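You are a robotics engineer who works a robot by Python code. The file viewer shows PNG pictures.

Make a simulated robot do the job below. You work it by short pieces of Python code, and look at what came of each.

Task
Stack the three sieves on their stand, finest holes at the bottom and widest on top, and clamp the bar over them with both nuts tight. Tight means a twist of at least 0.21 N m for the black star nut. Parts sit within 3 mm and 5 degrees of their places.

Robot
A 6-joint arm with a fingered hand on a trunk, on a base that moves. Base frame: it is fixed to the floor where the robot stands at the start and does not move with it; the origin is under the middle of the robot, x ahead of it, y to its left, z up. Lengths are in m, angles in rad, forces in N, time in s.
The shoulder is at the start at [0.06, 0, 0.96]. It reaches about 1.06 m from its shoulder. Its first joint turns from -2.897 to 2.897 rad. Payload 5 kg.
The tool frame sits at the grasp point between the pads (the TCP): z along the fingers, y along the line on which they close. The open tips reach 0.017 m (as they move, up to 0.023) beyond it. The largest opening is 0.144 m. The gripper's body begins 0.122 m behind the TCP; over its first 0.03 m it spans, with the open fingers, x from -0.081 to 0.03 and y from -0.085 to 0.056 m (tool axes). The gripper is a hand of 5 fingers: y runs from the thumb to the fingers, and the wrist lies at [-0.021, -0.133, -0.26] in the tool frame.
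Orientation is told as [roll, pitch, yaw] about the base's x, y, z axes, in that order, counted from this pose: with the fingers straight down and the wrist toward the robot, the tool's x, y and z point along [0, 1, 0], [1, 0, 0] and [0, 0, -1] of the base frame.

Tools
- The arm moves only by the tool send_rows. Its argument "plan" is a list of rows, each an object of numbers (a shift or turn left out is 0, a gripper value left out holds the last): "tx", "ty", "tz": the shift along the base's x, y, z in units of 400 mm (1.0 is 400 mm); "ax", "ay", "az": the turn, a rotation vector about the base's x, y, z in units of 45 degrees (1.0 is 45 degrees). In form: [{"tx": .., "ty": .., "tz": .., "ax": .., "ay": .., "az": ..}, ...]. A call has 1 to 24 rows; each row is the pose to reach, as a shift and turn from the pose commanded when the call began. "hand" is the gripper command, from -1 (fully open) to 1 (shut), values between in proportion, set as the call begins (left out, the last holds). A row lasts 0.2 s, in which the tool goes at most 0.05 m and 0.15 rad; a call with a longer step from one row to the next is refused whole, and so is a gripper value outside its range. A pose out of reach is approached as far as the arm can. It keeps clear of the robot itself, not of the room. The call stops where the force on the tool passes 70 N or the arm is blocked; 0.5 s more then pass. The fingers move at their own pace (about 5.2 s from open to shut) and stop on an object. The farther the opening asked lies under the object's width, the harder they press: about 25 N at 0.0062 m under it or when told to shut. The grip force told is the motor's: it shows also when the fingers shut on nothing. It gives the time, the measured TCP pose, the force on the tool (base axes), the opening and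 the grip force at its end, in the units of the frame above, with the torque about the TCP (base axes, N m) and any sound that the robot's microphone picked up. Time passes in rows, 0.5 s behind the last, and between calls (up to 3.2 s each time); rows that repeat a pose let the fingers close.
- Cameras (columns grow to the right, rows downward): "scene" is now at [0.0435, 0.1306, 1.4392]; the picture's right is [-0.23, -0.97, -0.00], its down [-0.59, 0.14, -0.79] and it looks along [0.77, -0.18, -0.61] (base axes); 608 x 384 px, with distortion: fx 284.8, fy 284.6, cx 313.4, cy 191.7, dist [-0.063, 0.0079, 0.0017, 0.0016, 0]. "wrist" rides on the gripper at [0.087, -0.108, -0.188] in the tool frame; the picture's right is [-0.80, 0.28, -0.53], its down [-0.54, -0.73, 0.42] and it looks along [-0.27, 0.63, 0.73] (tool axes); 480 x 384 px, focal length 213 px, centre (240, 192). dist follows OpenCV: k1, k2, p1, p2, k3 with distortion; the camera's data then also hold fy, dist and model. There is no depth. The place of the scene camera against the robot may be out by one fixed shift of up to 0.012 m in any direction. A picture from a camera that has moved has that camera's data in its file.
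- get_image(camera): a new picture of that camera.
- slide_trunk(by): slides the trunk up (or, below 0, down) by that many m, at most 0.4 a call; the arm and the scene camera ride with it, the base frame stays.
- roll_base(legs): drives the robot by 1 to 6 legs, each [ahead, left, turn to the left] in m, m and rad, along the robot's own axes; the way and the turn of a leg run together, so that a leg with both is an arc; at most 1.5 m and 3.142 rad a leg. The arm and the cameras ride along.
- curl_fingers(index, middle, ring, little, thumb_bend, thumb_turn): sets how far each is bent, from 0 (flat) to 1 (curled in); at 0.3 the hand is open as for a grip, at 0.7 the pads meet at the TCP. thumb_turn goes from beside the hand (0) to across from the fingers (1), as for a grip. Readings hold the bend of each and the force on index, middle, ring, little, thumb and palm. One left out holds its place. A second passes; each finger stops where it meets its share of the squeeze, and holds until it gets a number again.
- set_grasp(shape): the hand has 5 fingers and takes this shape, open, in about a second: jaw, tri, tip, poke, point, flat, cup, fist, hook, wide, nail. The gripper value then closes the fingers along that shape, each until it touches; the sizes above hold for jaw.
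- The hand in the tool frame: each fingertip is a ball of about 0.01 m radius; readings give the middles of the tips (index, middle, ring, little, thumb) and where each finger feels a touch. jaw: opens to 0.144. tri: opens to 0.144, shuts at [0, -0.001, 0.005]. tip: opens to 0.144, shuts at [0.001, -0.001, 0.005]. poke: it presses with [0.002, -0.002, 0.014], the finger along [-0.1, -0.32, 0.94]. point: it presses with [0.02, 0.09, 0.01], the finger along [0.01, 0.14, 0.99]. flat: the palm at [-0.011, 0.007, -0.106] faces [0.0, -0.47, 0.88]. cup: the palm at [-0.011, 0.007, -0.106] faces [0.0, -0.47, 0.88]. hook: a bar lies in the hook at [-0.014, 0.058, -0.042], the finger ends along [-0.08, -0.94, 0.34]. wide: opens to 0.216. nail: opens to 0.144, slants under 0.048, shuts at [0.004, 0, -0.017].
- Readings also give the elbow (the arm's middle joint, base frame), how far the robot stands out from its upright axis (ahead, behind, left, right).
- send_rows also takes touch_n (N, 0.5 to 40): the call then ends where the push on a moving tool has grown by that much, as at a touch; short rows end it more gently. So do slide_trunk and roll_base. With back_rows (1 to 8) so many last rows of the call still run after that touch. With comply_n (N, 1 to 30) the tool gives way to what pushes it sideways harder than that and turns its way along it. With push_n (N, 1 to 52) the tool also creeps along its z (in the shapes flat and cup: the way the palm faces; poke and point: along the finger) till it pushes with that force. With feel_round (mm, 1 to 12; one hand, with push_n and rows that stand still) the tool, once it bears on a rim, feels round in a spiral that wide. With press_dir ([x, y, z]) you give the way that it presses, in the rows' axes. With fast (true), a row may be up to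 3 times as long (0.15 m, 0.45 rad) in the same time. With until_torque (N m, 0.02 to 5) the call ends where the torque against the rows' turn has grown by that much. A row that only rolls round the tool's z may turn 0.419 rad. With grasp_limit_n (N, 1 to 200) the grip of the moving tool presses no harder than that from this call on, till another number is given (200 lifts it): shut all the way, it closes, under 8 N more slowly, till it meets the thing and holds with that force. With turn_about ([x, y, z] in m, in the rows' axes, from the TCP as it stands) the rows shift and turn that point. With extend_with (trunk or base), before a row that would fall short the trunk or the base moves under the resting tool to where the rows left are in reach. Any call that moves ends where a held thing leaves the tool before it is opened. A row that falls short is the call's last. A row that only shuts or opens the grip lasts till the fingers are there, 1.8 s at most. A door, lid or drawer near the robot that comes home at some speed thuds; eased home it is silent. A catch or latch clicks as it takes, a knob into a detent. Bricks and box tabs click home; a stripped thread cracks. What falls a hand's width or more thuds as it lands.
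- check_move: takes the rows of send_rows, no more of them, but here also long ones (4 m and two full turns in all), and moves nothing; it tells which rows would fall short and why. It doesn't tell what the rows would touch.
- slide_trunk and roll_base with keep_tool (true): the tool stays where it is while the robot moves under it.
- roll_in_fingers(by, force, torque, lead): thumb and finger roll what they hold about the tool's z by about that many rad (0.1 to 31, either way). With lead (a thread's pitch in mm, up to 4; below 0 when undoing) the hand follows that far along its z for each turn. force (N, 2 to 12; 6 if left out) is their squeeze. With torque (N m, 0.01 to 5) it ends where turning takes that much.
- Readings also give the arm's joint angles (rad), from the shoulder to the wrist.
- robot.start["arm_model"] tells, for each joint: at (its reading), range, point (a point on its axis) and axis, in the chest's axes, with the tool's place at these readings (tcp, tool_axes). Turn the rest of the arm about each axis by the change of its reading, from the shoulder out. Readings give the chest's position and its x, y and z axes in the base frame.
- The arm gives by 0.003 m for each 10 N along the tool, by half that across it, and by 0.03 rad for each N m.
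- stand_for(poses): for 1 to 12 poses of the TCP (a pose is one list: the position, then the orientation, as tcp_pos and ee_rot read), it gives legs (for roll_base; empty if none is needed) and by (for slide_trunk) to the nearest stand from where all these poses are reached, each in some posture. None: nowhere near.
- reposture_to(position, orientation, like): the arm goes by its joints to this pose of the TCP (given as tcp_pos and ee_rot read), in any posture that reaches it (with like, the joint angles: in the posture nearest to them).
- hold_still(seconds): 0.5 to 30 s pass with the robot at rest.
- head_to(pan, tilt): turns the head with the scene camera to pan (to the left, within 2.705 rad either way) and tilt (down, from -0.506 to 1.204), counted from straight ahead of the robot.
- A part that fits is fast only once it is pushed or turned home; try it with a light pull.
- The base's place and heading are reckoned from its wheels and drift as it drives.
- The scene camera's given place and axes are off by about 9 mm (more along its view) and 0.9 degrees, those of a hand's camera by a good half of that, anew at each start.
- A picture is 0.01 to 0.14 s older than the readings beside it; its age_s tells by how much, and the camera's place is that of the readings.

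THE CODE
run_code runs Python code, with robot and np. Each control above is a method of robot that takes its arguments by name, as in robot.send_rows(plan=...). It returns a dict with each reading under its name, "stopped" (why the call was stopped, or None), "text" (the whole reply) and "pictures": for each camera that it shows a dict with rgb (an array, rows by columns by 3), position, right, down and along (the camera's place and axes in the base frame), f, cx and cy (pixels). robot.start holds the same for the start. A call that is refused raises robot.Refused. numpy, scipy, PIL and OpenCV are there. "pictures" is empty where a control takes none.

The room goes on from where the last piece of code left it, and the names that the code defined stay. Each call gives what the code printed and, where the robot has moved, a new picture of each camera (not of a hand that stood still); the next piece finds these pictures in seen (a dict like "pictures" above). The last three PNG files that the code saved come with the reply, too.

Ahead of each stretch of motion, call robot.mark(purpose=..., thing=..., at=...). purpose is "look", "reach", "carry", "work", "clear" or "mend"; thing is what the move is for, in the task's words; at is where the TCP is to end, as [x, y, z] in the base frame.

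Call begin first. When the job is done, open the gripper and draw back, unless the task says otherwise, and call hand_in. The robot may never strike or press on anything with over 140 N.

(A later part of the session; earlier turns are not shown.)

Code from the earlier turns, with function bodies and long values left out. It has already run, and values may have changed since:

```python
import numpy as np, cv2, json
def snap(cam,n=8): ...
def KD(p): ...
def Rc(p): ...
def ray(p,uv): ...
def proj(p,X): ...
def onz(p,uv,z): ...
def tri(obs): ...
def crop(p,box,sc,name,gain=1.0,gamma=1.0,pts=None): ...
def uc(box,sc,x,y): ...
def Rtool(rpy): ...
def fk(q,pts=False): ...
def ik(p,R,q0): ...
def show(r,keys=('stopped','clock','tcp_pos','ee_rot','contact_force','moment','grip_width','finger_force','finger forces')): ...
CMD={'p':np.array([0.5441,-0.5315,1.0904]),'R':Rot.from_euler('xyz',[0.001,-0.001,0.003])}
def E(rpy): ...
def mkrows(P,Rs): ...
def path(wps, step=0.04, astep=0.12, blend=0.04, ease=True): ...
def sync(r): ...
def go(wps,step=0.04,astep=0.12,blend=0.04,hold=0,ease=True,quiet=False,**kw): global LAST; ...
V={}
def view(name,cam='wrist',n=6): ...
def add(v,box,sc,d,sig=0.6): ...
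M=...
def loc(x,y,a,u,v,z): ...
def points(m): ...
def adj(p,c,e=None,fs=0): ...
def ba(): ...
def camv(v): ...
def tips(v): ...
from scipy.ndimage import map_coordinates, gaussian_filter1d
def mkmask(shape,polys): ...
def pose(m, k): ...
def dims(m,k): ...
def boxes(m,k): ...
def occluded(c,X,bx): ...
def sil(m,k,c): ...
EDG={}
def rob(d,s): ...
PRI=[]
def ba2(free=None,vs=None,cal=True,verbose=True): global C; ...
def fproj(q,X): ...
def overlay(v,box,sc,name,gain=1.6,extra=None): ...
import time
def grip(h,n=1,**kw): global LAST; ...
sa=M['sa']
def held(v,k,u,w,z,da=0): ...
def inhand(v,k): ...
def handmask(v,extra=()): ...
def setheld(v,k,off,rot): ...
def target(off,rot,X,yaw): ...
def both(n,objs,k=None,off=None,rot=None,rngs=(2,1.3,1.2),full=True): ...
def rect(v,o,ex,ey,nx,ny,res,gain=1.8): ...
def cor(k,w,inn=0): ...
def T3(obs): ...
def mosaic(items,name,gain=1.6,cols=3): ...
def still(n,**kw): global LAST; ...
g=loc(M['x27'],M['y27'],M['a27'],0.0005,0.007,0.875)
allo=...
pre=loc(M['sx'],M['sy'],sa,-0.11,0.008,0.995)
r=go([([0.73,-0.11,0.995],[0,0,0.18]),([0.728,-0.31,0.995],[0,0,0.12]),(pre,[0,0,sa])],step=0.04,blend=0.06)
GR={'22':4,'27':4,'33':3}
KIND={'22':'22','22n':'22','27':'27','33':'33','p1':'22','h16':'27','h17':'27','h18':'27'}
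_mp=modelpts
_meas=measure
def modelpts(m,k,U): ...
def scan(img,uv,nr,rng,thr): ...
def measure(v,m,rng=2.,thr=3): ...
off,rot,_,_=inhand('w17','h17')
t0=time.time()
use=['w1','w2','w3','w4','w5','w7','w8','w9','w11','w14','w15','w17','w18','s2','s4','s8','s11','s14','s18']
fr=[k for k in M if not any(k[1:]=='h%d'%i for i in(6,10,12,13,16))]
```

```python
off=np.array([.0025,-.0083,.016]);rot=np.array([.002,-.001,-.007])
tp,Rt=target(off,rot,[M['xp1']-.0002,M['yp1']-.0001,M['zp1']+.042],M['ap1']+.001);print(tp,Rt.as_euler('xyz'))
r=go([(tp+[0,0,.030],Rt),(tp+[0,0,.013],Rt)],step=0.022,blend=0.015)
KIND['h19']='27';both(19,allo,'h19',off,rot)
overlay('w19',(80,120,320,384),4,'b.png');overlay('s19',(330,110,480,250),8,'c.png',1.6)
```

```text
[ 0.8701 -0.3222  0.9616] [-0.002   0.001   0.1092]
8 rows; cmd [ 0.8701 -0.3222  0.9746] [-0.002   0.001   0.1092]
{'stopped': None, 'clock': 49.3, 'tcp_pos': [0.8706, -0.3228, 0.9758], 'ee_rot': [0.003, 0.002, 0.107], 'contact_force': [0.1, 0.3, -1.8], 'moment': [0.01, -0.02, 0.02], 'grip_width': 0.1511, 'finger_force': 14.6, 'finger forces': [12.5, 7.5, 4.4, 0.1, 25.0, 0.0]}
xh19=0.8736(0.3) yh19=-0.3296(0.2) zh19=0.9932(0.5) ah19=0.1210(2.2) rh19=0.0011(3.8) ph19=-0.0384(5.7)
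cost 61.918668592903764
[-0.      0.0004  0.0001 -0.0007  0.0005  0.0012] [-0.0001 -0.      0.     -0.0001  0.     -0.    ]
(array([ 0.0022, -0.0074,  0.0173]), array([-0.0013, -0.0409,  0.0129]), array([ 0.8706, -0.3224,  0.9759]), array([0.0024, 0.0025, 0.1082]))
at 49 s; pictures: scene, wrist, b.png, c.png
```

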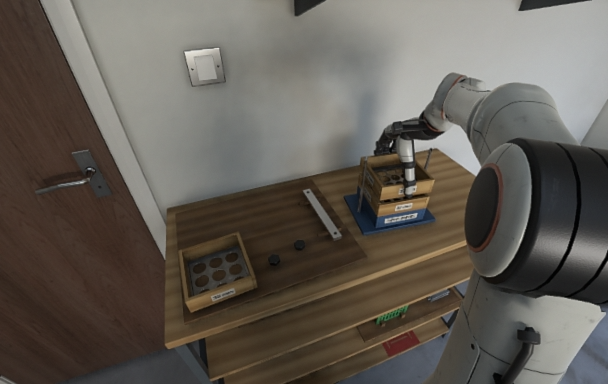

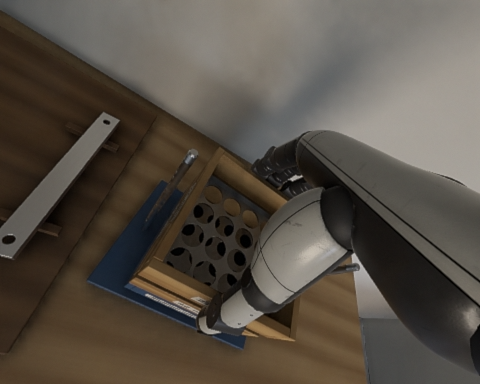

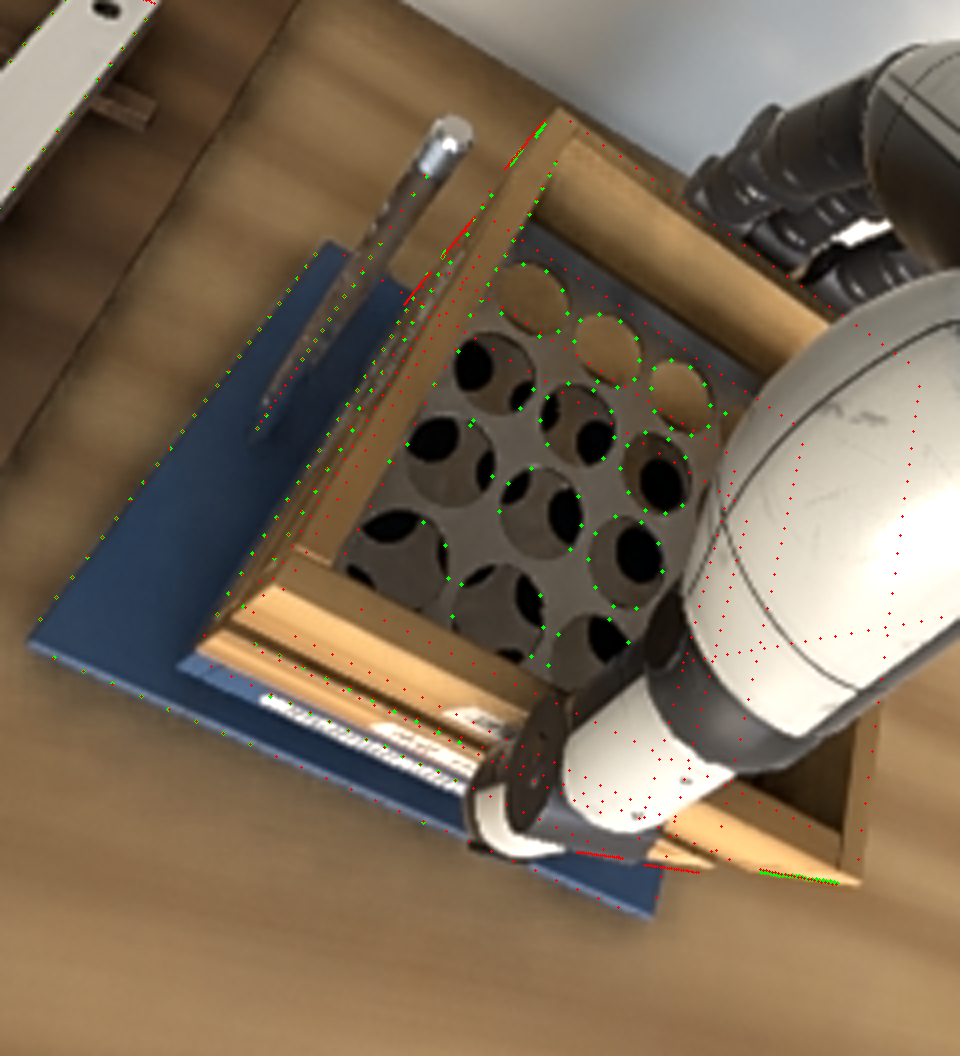

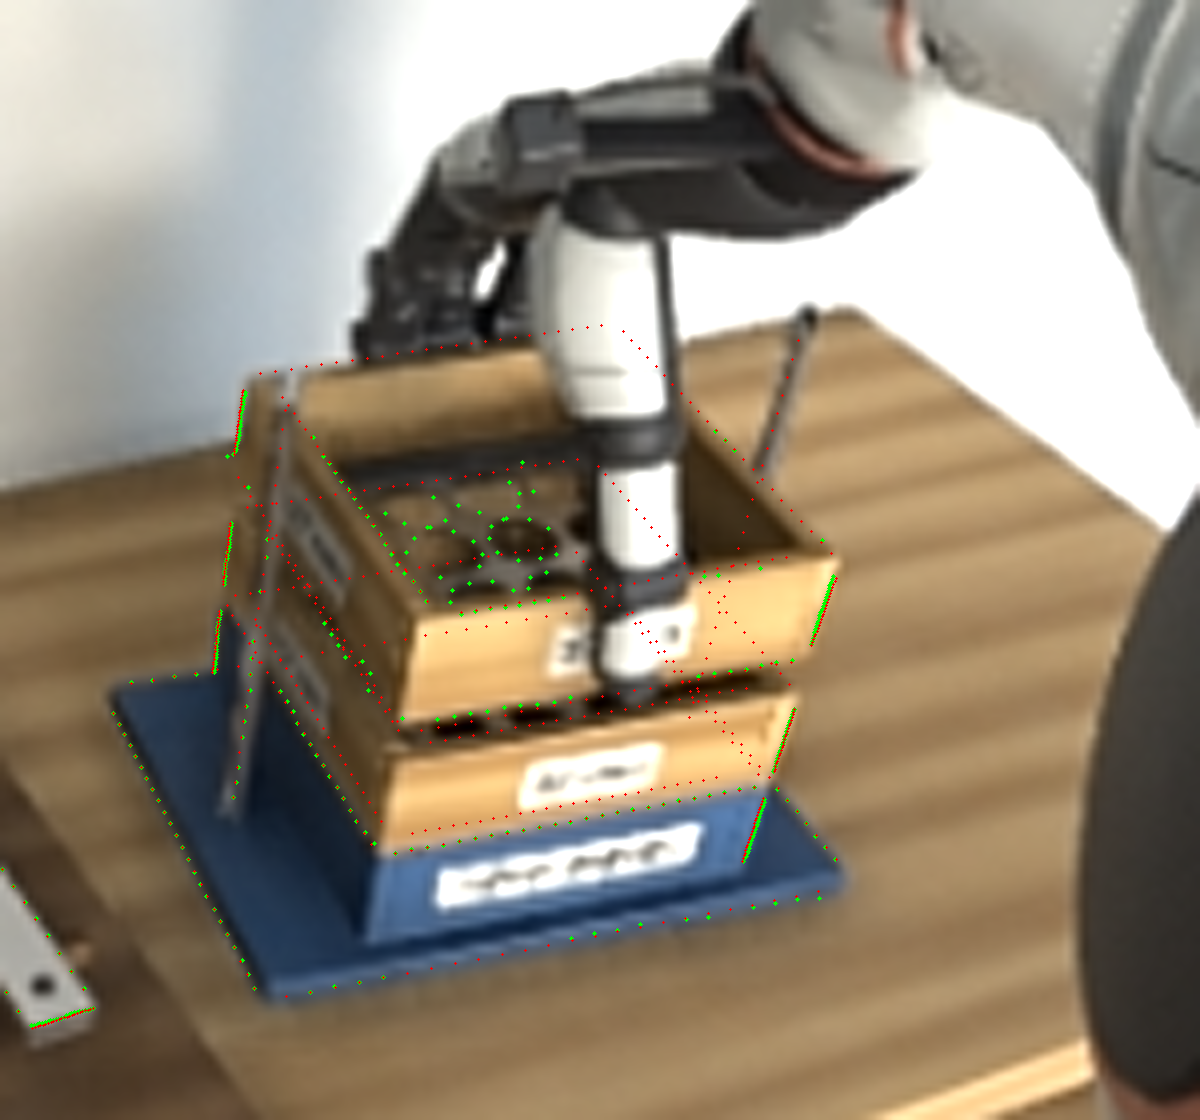

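```python
keep=dict(p=CMD['p'].copy(),R=CMD['R'])
r=still(9,push_n=5,comply_n=2)
KIND['h20']='27';both(20,allo,'h20',off,rot,rngs=(1.2,))
crop(V['w20'],(80,120,320,384),4,'b.png',1.6);crop(V['s20'],(330,110,480,250),8,'c.png',1.6)
```

```text
{'stopped': None, 'clock': 51.2, 'tcp_pos': [0.8705, -0.3227, 0.966], 'ee_rot': [0.004, 0.0, 0.109], 'contact_force': [-0.4, -0.9, 4.2], 'moment': [0.09, 0.0, 0.05], 'grip_width': 0.1518, 'finger_force': 15.0, 'finger forces': [12.8, 6.4, 2.8, 0.0, 22.4, 0.1]}
['mean force: [-0.03, -0.53, -0.61]', 'touch: [[0.01, 0.0767, -0.0207], [-0.0156, 0.0777, 0.0046], [-0.0389, 0.0769, -0.0003], -, [0.0025, -0.0729, -0.0179]]']
xh20=0.8746(0.5) yh20=-0.3310(0.2) zh20=0.9808(0.7) ah20=0.0973(3.8) rh20=0.0076(4.9) ph20=-0.0283(5.8)
cost 54.32601965583872
[ 0.0001  0.0001  0.0007 -0.0002 -0.0014 -0.001 ] [ 0.0001 -0.     -0.     -0.0002  0.      0.0001]
(array([ 0.0029, -0.0085,  0.0139]), array([ 0.004 , -0.027 , -0.0106]), array([ 0.8708, -0.3228,  0.9669]), array([ 0.0036, -0.0013,  0.108 ]))
at 51 s; pictures: scene, wrist, b.png, c.png
```

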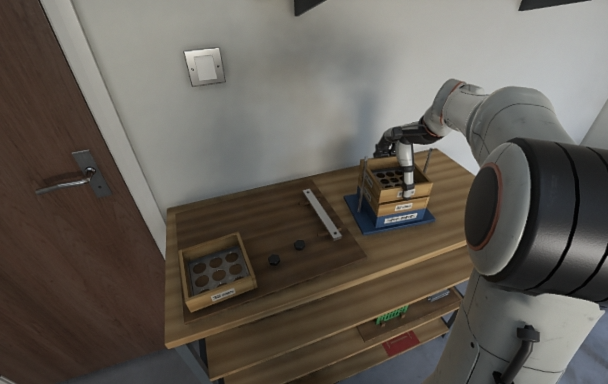

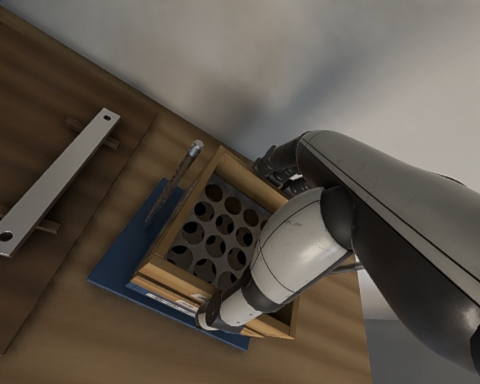

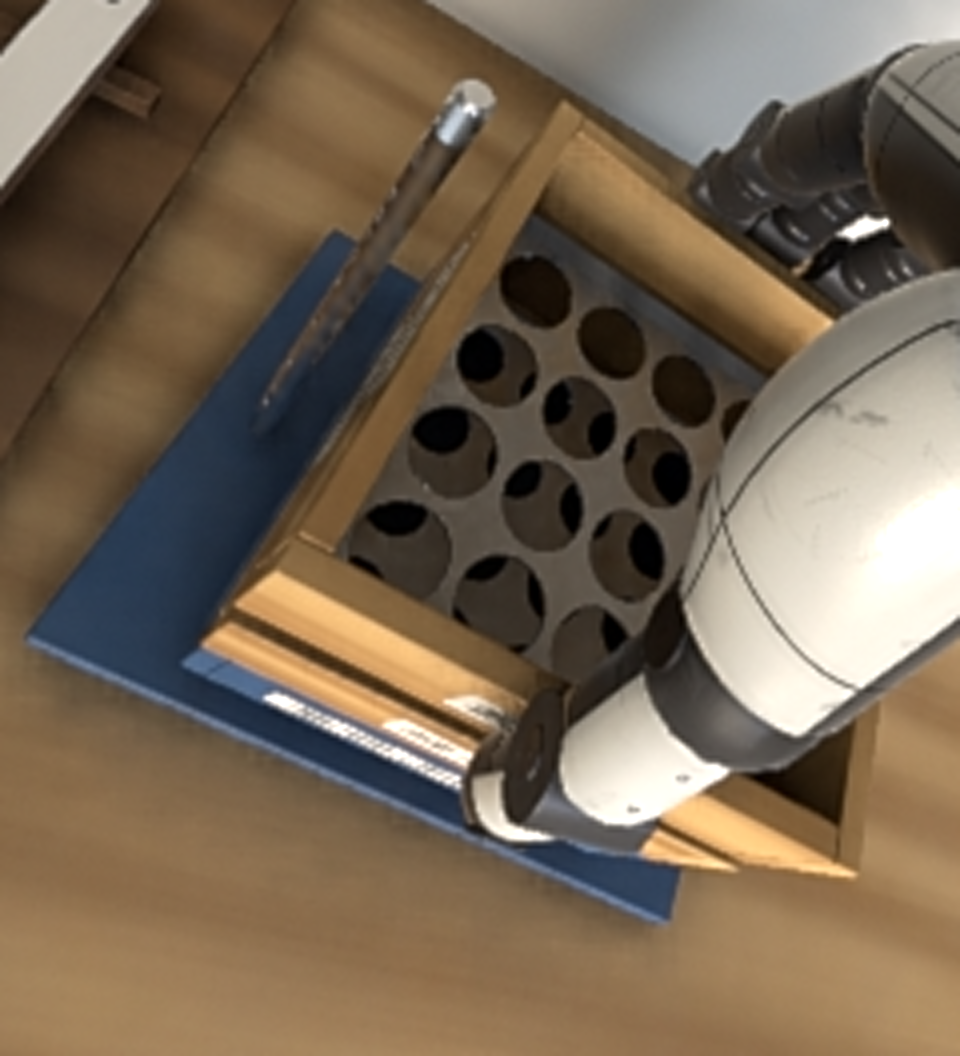

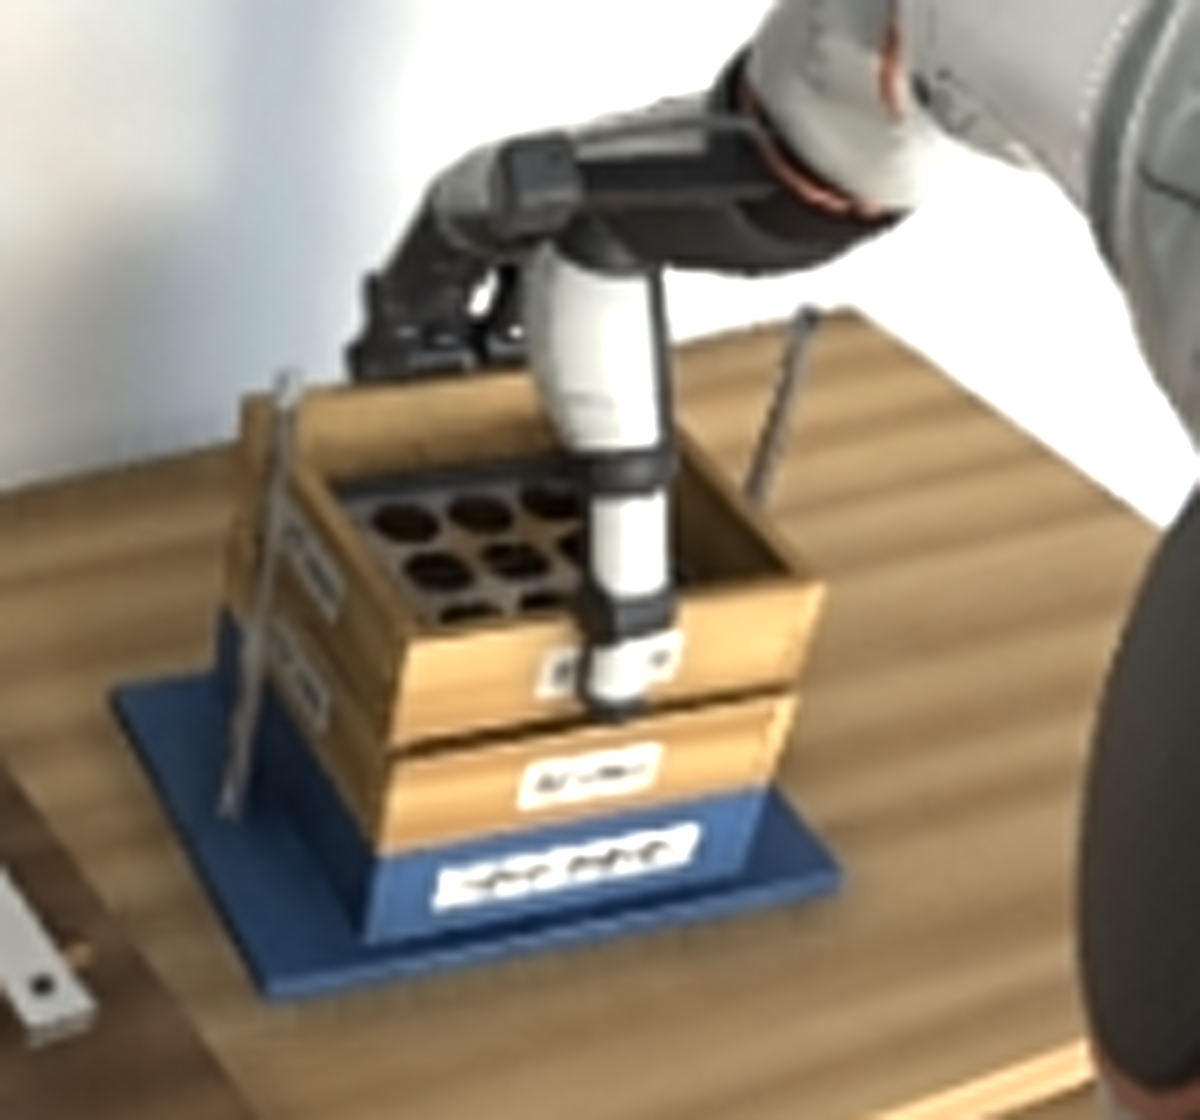

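```python
setheld('w20','h20',off+[.002,0,.001],rot)
PRI.append(lambda m:np.array([m['rh20']-.004,m['ph20']])/.003)
for rng in(2,1.3,1.2):
    for v in('w20','s20'): measure(v,M,rng)
    ba2(free=[a+'h20' for a in 'xyzarp']+['xp1','yp1','ap1'],vs=['w20','s20'],cal=False)
PRI.pop()
q=camv('w20');pts=fproj(q,np.r_[cor('p1',0),cor('p1',1),cor('h20',1),cor('h20',0)])
crop(V['w20'],(115,245,185,305),14,'a.png',1.5,pts=pts);crop(V['w20'],(235,305,305,365),14,'b.png',1.5,pts=pts)
overlay('w20',(80,120,320,384),4,'c.png')
```

```text
xh20=0.8752(0.2) yh20=-0.3286(0.2) zh20=0.9837(0.4) ah20=0.0951(2.1) rh20=0.0072(2.3) ph20=-0.0065(2.0) xp1=0.8733(0.3) yp1=-0.3295(0.2) ap1=0.1005(3.8)
cost 91.54229912117485
xh20=0.8752(0.2) yh20=-0.3285(0.2) zh20=0.9840(0.4) ah20=0.0946(1.7) rh20=0.0067(2.0) ph20=-0.0056(2.0) xp1=0.8740(0.3) yp1=-0.3298(0.6) ap1=0.1122(5.3)
cost 47.46075285626214
xh20=0.8752(0.2) yh20=-0.3284(0.2) zh20=0.9840(0.4) ah20=0.0944(1.7) rh20=0.0065(2.0) ph20=-0.0057(2.0) xp1=0.8742(0.3) yp1=-0.3297(0.4) ap1=0.1159(4.9)
cost 50.35497502369067
at 51 s; pictures: a.png, b.png, c.png
```

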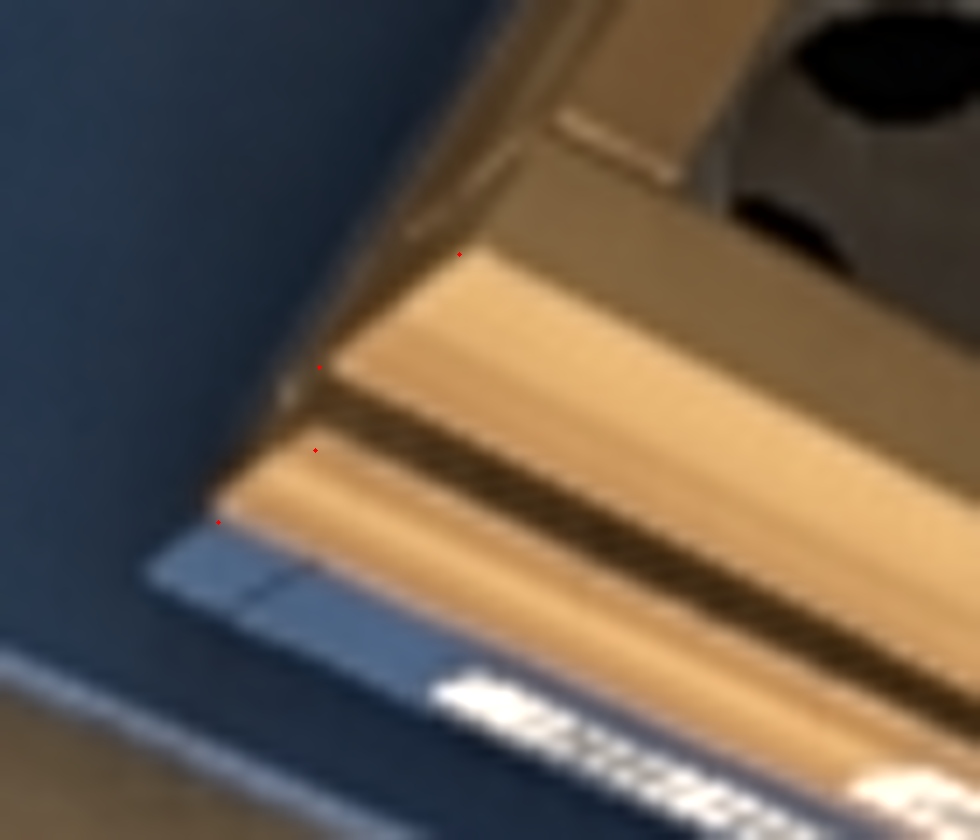

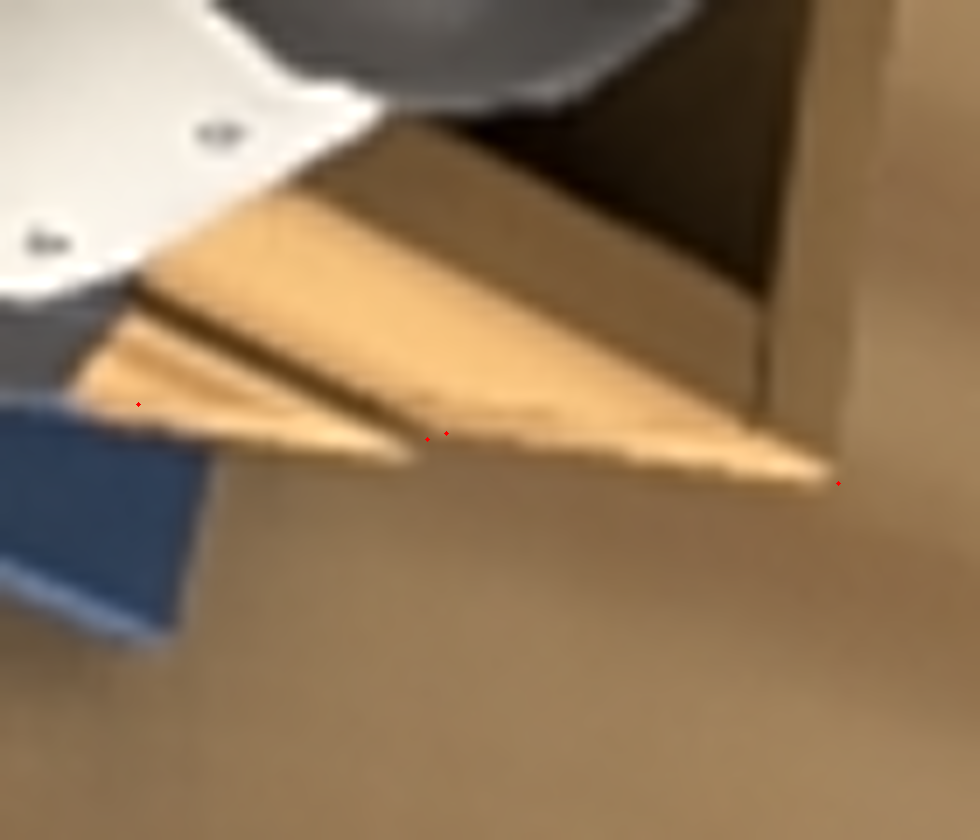

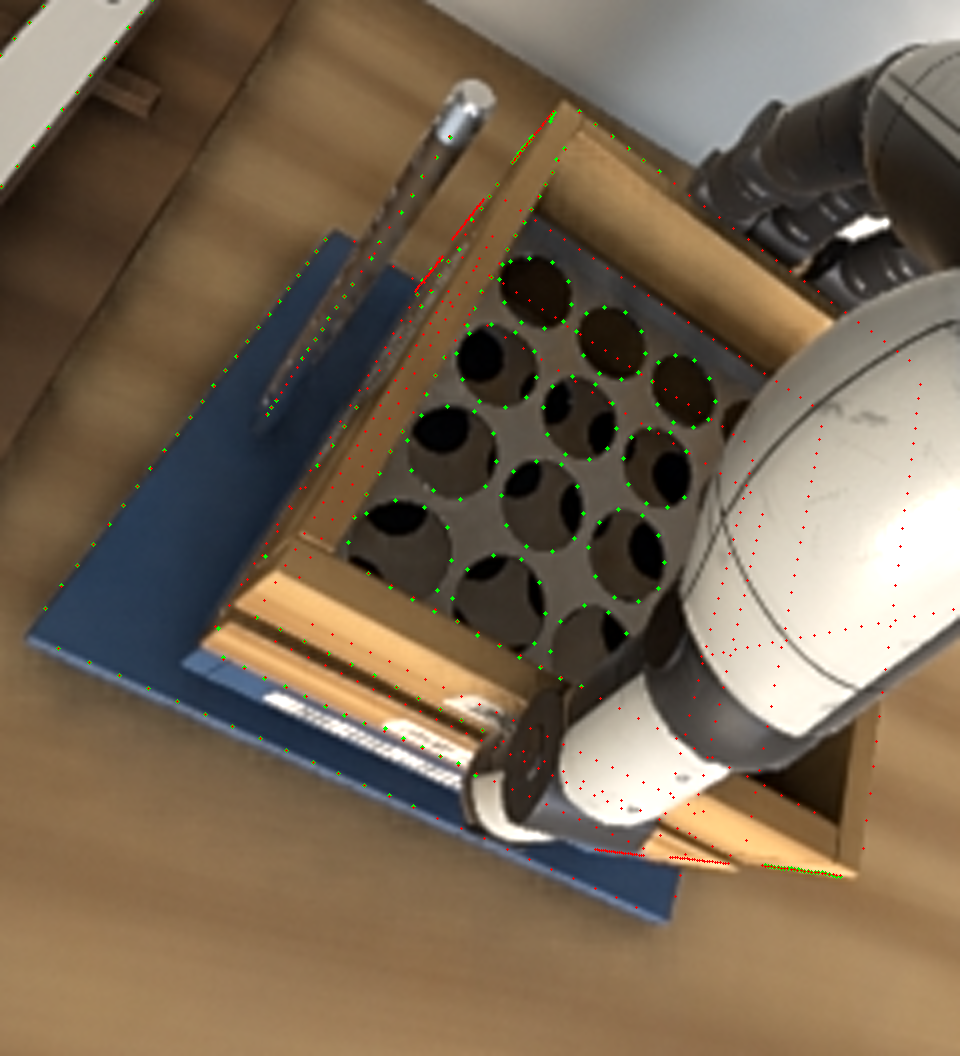

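```python
M.update(xp1=.8737,yp1=-.3300,ap1=.102)
r=go([(CMD['p']+[-.0017,-.0018,0],E([0,0,.008])*CMD['R'])],step=0.0009,ease=False,hold=5,push_n=3)
print([l for l in r['text'].split('\n') if 'touch' in l or 'mean' in l])
KIND['h21']='27';both(21,allo,'h21',off+[.001,.001,.001],rot,rngs=(2,1.2,))
crop(V['w21'],(80,120,320,384),4,'b.png',1.6);crop(V['s21'],(330,110,480,250),8,'c.png',1.6)
```

```text
8 rows; cmd [ 0.8691 -0.3234  0.9594] [0.004 0.001 0.119]
{'stopped': None, 'clock': 53.1, 'tcp_pos': [0.8691, -0.3234, 0.9594], 'ee_rot': [0.004, 0.001, 0.119], 'contact_force': [-0.2, -0.3, 0.7], 'moment': [0.08, 0.24, 0.01], 'grip_width': 0.1518, 'finger_force': 14.7, 'finger forces': [12.4, 6.4, 2.9, 0.1, 22.0, 0.0]}
['mean force: [0.1, 0.13, -2.05]', 'touch: [[0.0096, 0.0769, -0.0212], [-0.0154, 0.0775, 0.0047], [-0.0383, 0.0771, 0.0], -, [0.0021, -0.0725, -0.0185]]']
xh21=0.8740(0.3) yh21=-0.3306(0.2) zh21=0.9770(0.6) ah21=0.1015(2.3) rh21=-0.0014(3.4) ph21=-0.0182(6.5)
cost 48.20575634698223
[-0.0004  0.      0.     -0.0016  0.0011 -0.0006] [-0.      0.      0.0001 -0.0003 -0.0001  0.0002]
(array([ 0.0047, -0.0074,  0.0176]), array([-0.0039, -0.0205, -0.0168]), array([ 0.8684, -0.3238,  0.9594]), array([0.0025, 0.0022, 0.1184]))
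at 53 s; pictures: scene, wrist, b.png, c.png
```

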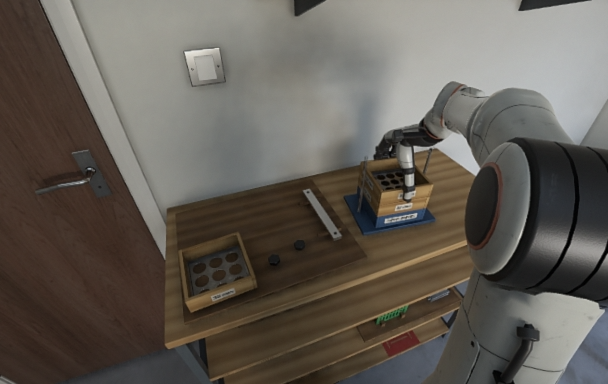

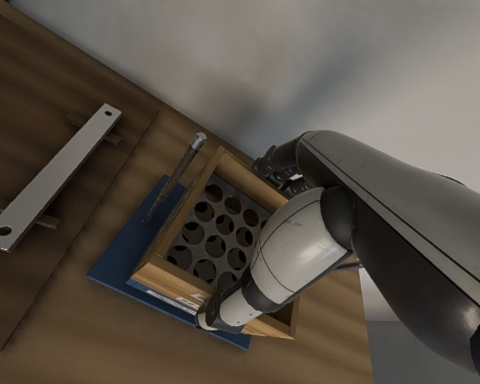

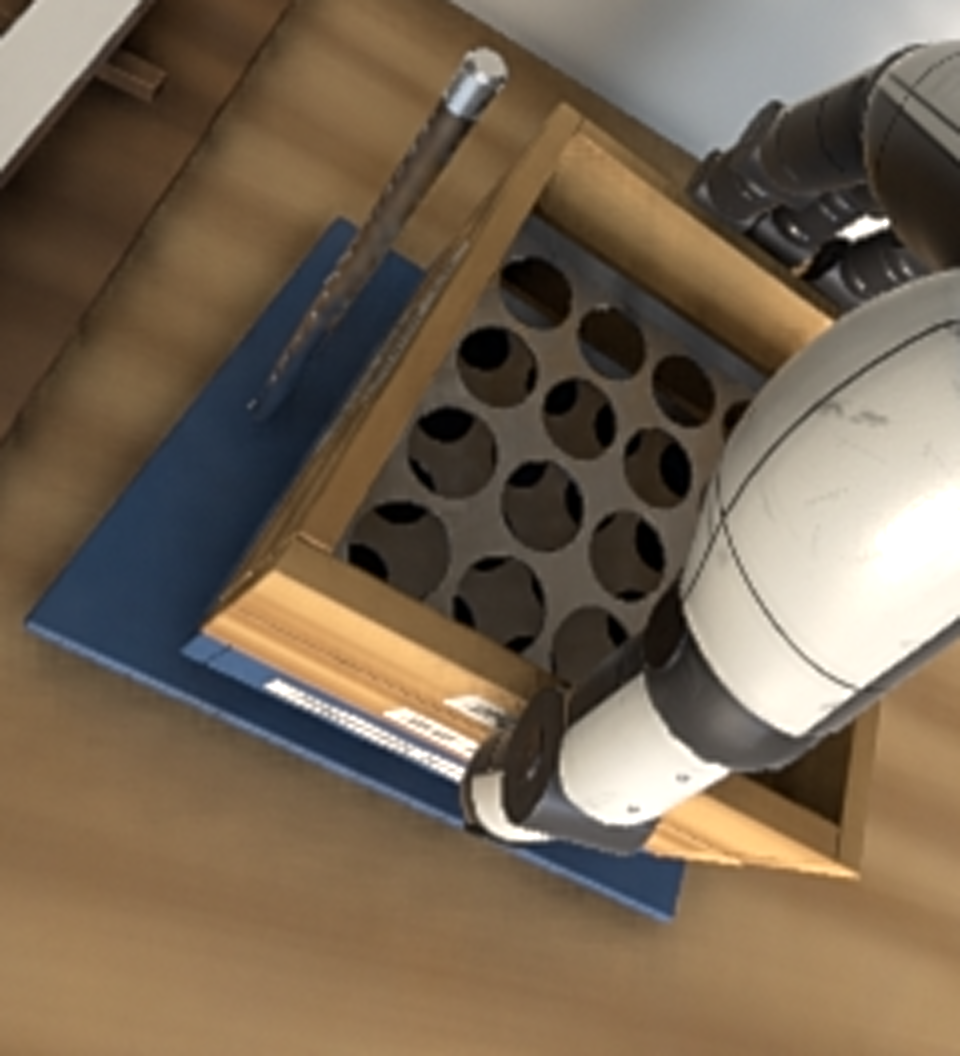

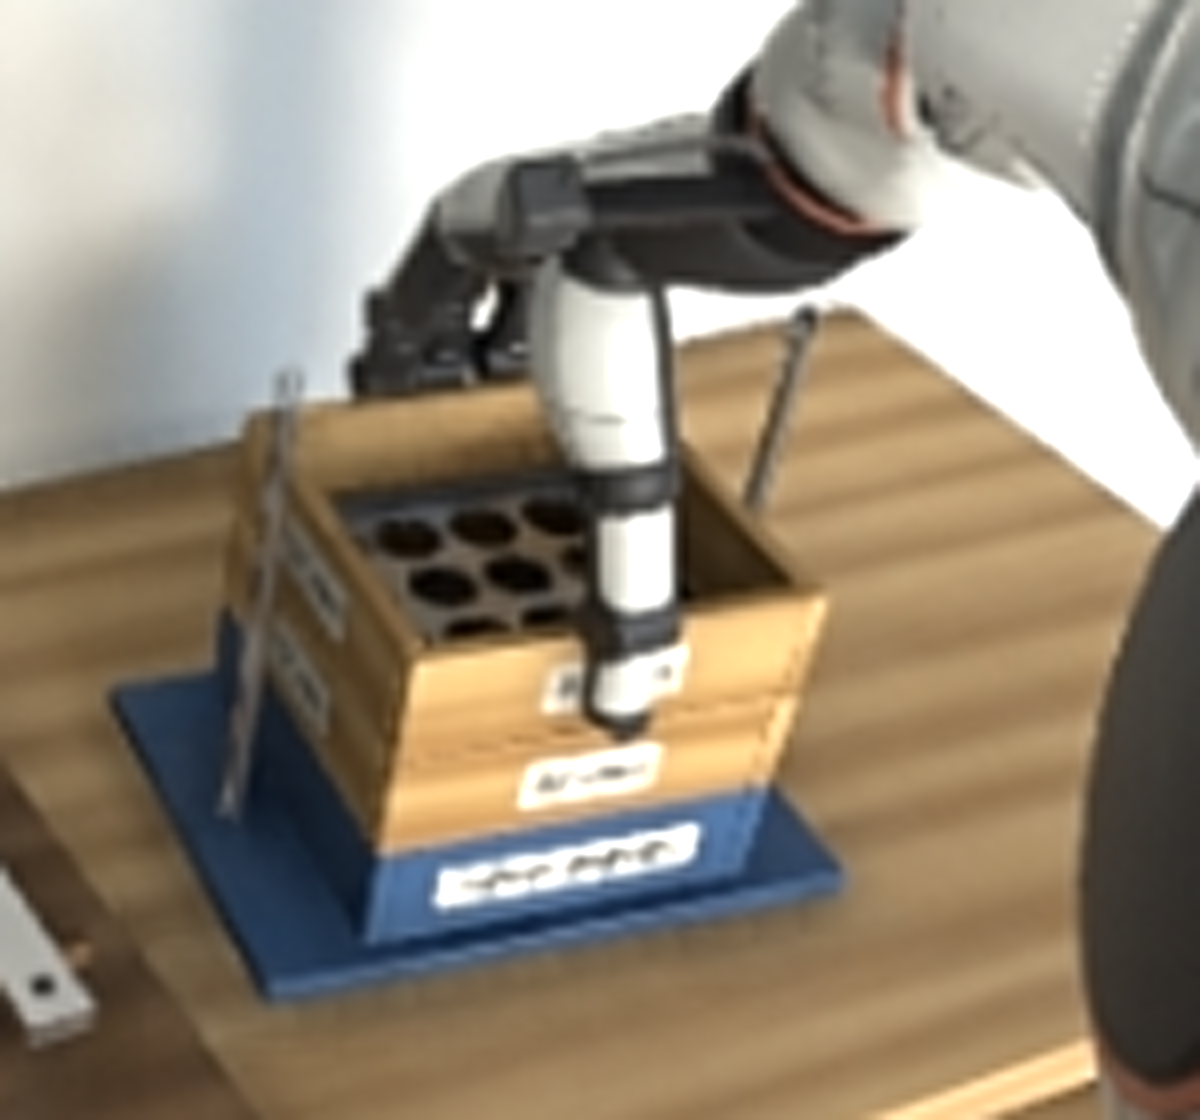

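```python
robot.mark(purpose='clear',thing='the middle sieve (27 mm)',at=[0.86,-0.31,1.065])
r=grip(-0.57);sync(r)
r=go([(CMD['p']+[0,0,.06],[0,0,.115]),([0.86,-0.31,1.065],[0,0,.12])],step=0.03)
M.update(xp2=M['xp1'],yp2=M['yp1']-.0005,zp2=.9776,ap2=M['ap1'],rp2=0.,pp2=0.);KIND['p2']='27'
both(22,allo,'p2',rngs=(1.5,1.2))
overlay('w22',(80,150,340,384),4,'a.png');crop(V['s22'],(330,110,480,250),8,'c.png',1.6)
if abs(M['zp2']-.9776)<.002:
    M.pop('rp2');M.pop('pp2');allo=allo+['p2']
    g=loc(M['x33'],M['y33'],M['a33'],0.0,0.007,0.876)
    robot.mark(purpose='reach',thing='the widest sieve (33 mm)',at=g.round(3).tolist())
    r=go([([0.83,-0.23,1.08],[0,0,.15]),([0.79,-0.12,1.06],[0,0,.2]),([g[0]+.002,g[1]-.005,0.97],[0,0,M['a33']]),([g[0],g[1],0.918],[0,0,M['a33']])],step=0.042,blend=0.05)
    both(23,allo);print(inhand('w23','33'))
    overlay('w23',(0,50,420,384),3,'b.png')
```

```text
{'stopped': None, 'clock': 54.4, 'tcp_pos': [0.869, -0.3234, 0.959], 'ee_rot': [0.002, 0.0, 0.119], 'contact_force': [-0.4, -0.4, 0.2], 'moment': [-0.03, -0.02, 0.01], 'grip_width': 0.1687, 'finger_force': 0.1, 'finger forces': [0.1, 0.0, 0.0, 0.0, 0.0, 0.0]}
[[0.0094, 0.0953, -0.0029], [-0.016, 0.0955, -0.002], [-0.039, 0.0952, -0.0074], [-0.0611, 0.0921, -0.0356], [0.0008, -0.0952, -0.0036]] []
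6 rows; cmd [ 0.86  -0.31   1.065] [0.   0.   0.12]
{'stopped': None, 'clock': 56.1, 'tcp_pos': [0.8594, -0.3097, 1.0646], 'ee_rot': [0.001, -0.001, 0.116], 'contact_force': [0.2, -0.2, 0.6], 'moment': [-0.01, 0.03, 0.0], 'grip_width': 0.1691, 'finger_force': 0.0, 'finger forces': [0.0, 0.1, 0.0, 0.0, 0.1, 0.0]}
xp2=0.8742(0.3) yp2=-0.3309(0.2) zp2=0.9771(0.5) ap2=0.1017(2.2) rp2=0.0052(3.7) pp2=-0.0033(3.4)
cost 52.691166325433116
[-0.0007  0.      0.0005 -0.0007  0.0019 -0.0012] [-0.0001  0.      0.0001 -0.      0.0001 -0.0001]
(array([ 0.0135, -0.0227, -0.0878]), array([ 0.0046, -0.0043, -0.0131]), array([ 0.8583, -0.31  ,  1.0649]), array([0.0005, 0.001 , 0.1148]))
15 rows; cmd [0.6922 0.1622 0.918 ] [0.     0.     0.3018]
{'stopped': None, 'clock': 60.1, 'tcp_pos': [0.6921, 0.1612, 0.9196], 'ee_rot': [-0.005, -0.003, 0.298], 'contact_force': [0.2, 0.2, -0.5], 'moment': [-0.01, -0.02, -0.02], 'grip_width': 0.1691, 'finger_force': 0.1, 'finger forces': [0.1, 0.1, 0.1, 0.1, 0.0, 0.0]}
bh=0.0001(0.0)
cost 26.191995118027112
[-0.0003 -0.0001 -0.0007 -0.0011  0.0018 -0.0007] [-0.      0.     -0.      0.     -0.      0.0004]
(array([ 0.0012, -0.0057, -0.023 ]), array([0.0055, 0.0009, 0.0045]), array([0.6914, 0.1608, 0.9187]), array([-0.0055, -0.001 ,  0.2973]))
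at 60 s; pictures: scene, wrist, a.png, c.png, b.png
```

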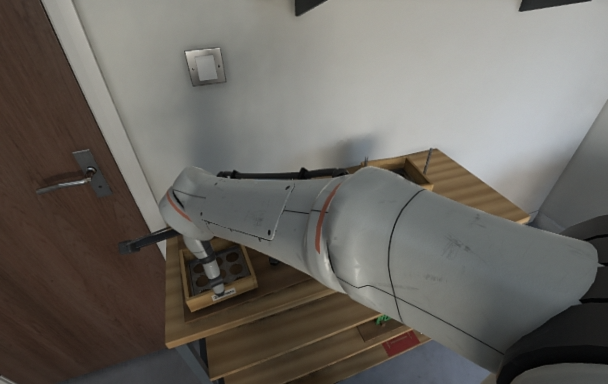

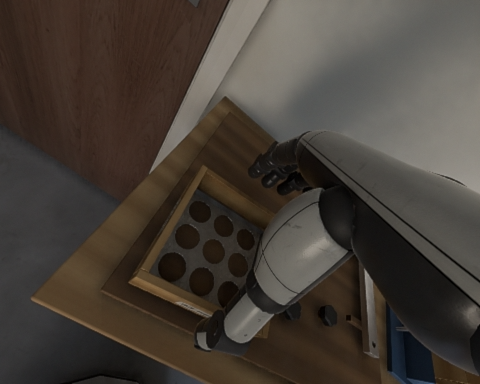

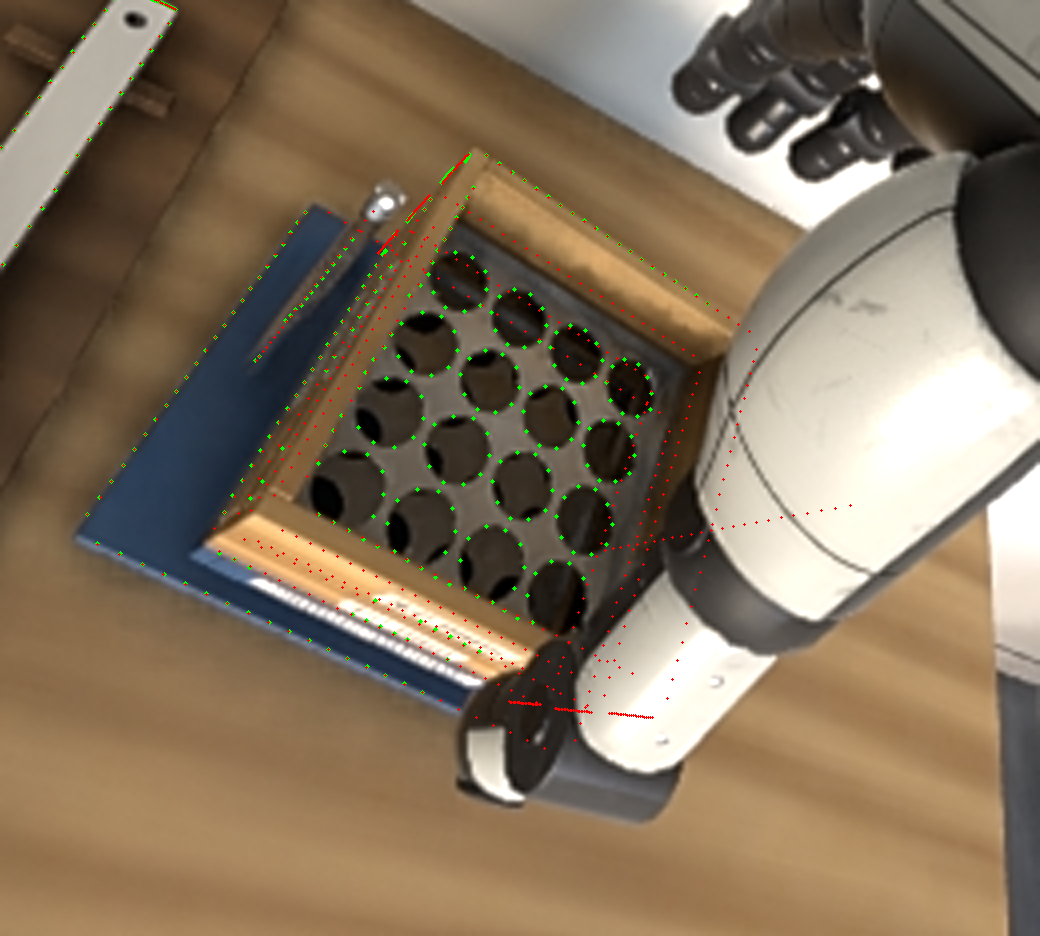

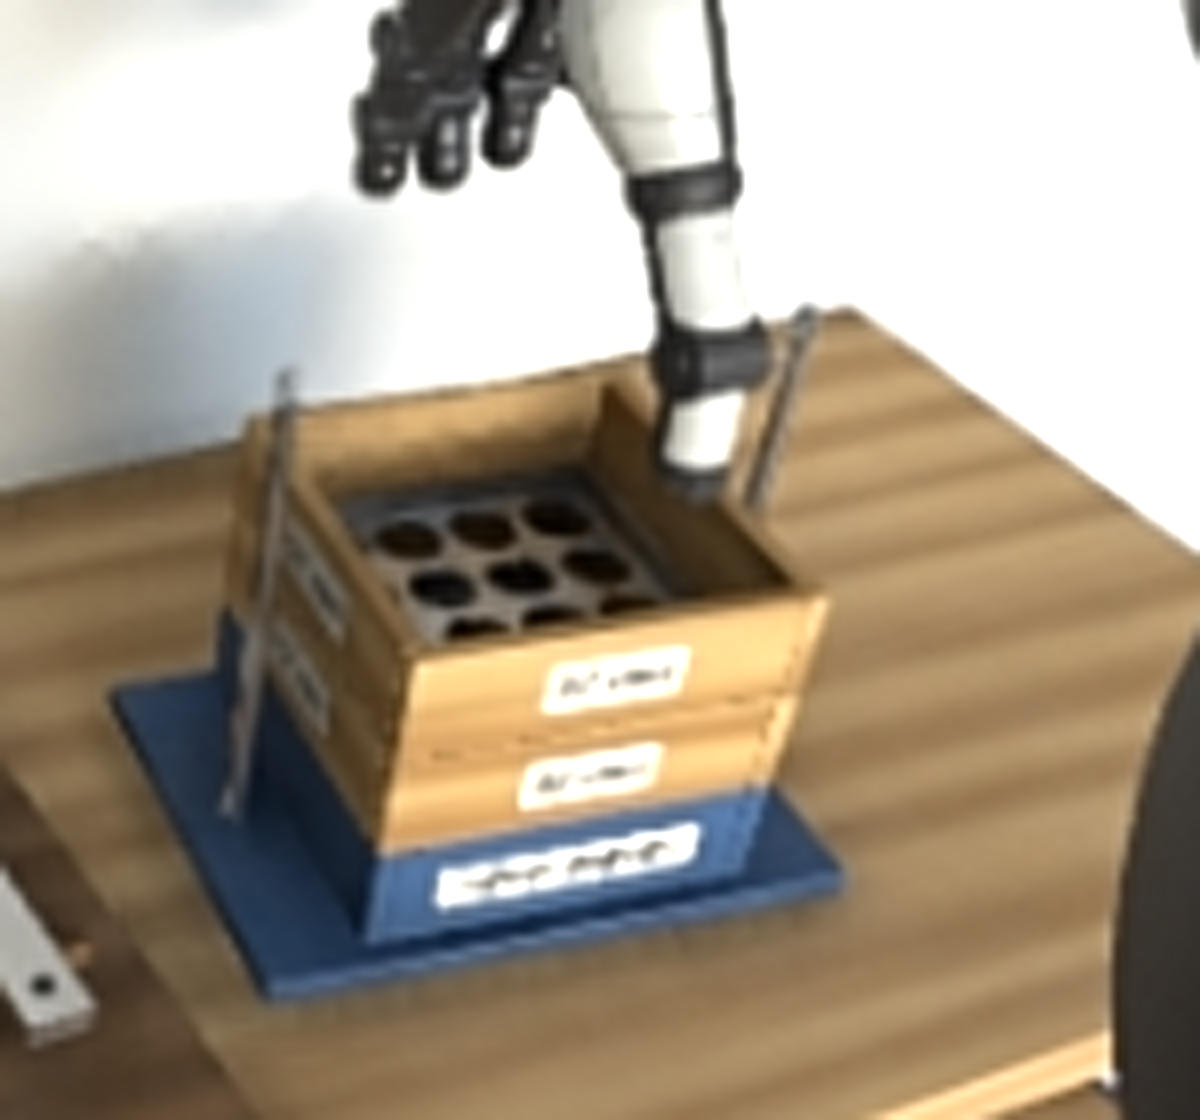

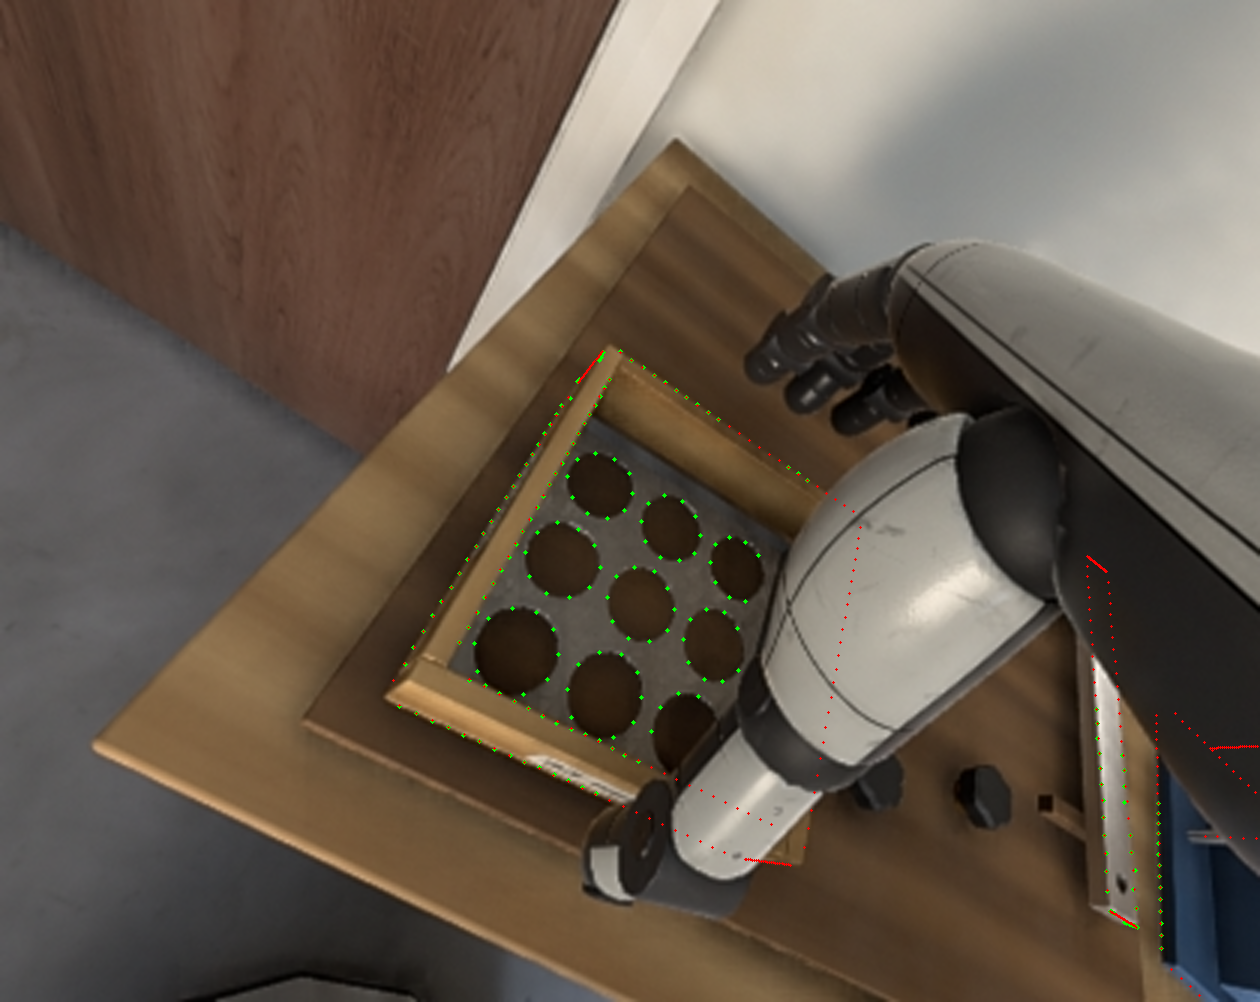

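```python
CMD['p']=CMD['p']+[-.0005,-.0005,.0005];CMD['R']=CMD['R']*E([-.002,-.001,-.003])
r=go([(g+[.0008,.0003,0],[0,0,M['a33']])],step=0.015,touch_n=6)
if not r['stopped']:
    r=grip(1,grasp_limit_n=15)
    M.update(xh24=M['x33'],yh24=M['y33'],ah24=M['a33']);KIND.update({'h%d'%i:'33' for i in range(24,32)})
    allo=['pan','base','rods','bar','p1','p2']
    both(24,allo,'h24',rngs=(3,1.5,1.2))
    if abs(r['grip_width']-.151)<.005 and r['finger forces'][4]>10:
        robot.mark(purpose='carry',thing='the widest sieve (33 mm)',at=[0.872,-0.324,1.001])
        pre=loc(M['sx'],M['sy'],sa,-0.12,0.007,1.035)
        r=go([(g+[0,0,0.07],[0,0,M['a33']]),([0.70,-0.05,1.02],[0,0,0.2]),([0.715,-0.30,1.035],[0,0,0.12]),(pre,[0,0,sa])],step=0.038,blend=0.05)
        off,rot,_,_=inhand('w24','h24');both(25,allo,'h25',off,rot,rngs=(2.5,1.5,1.2))
        overlay('w25',(80,120,320,384),4,'b.png');overlay('s25',(330,110,480,250),8,'c.png',1.6)
```

```text
5 rows; cmd [0.693  0.1625 0.876 ] [0.     0.     0.3018]
{'stopped': None, 'clock': 62.2, 'tcp_pos': [0.6939, 0.1616, 0.8749], 'ee_rot': [-0.004, 0.0, 0.307], 'contact_force': [0.2, 0.6, 0.4], 'moment': [-0.02, 0.05, 0.02], 'grip_width': 0.1691, 'finger_force': 0.1, 'finger forces': [0.1, 0.0, 0.0, 0.0, 0.0, 0.0]}
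{'stopped': None, 'clock': 64.3, 'tcp_pos': [0.6918, 0.1631, 0.8769], 'ee_rot': [-0.004, 0.003, 0.306], 'contact_force': [-1.0, -1.5, 4.0], 'moment': [-0.07, 0.17, -0.02], 'grip_width': 0.1523, 'finger_force': 15.0, 'finger forces': [9.6, 6.2, 3.3, 0.0, 21.4, 0.0]}
[[0.0081, 0.0858, 0.0022], [-0.0156, 0.0792, 0.0045], [-0.0388, 0.0784, -0.0004], [-0.0611, 0.0795, -0.0263], [0.001, -0.0873, 0.0001]] ['touch: [[0.0103, 0.0723, -0.022], [-0.0163, 0.0721, 0.005], [-0.0391, 0.0709, -0.0002], -, [0.0009, -0.0776, -0.0166]]']
xh24=0.6933(0.5) yh24=0.1564(0.4) ah24=0.2782(1.9)
cost 18.539499501561217
[-0.      0.0001 -0.0008 -0.001   0.0013  0.    ] [ 0.      0.      0.      0.0001 -0.0002  0.0002]
(array([-0.0004, -0.007 ,  0.0198]), array([ 0.0047, -0.0044, -0.0279]), array([0.6915, 0.163 , 0.8759]), array([-0.0046,  0.0045,  0.306 ]))
17 rows; cmd [ 0.7541 -0.3357  1.035 ] [0.     0.     0.1068]
{'stopped': None, 'clock': 69.0, 'tcp_pos': [0.7535, -0.3368, 1.0336], 'ee_rot': [0.001, -0.001, 0.109], 'contact_force': [-0.2, -0.4, -2.5], 'moment': [0.01, -0.02, 0.01], 'grip_width': 0.1519, 'finger_force': 15.0, 'finger forces': [9.7, 7.4, 4.7, 1.0, 23.6, 0.0]}
xh25=0.7541(0.4) yh25=-0.3436(0.2) zh25=1.0506(0.4) ah25=0.0823(2.0) rh25=0.0135(4.2) ph25=-0.0027(3.0)
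cost 58.562801169465736
[ 0.0003 -0.0003  0.0001 -0.0007 -0.0006 -0.0003] [-0.0002 -0.0001  0.      0.0004 -0.     -0.0003]
(array([-0.0004, -0.0063,  0.0168]), array([ 0.0133, -0.0012, -0.0264]), array([ 0.7539, -0.3372,  1.0338]), array([ 0.0002, -0.0015,  0.1087]))
at 69 s; pictures: scene, wrist, b.png, c.png
```

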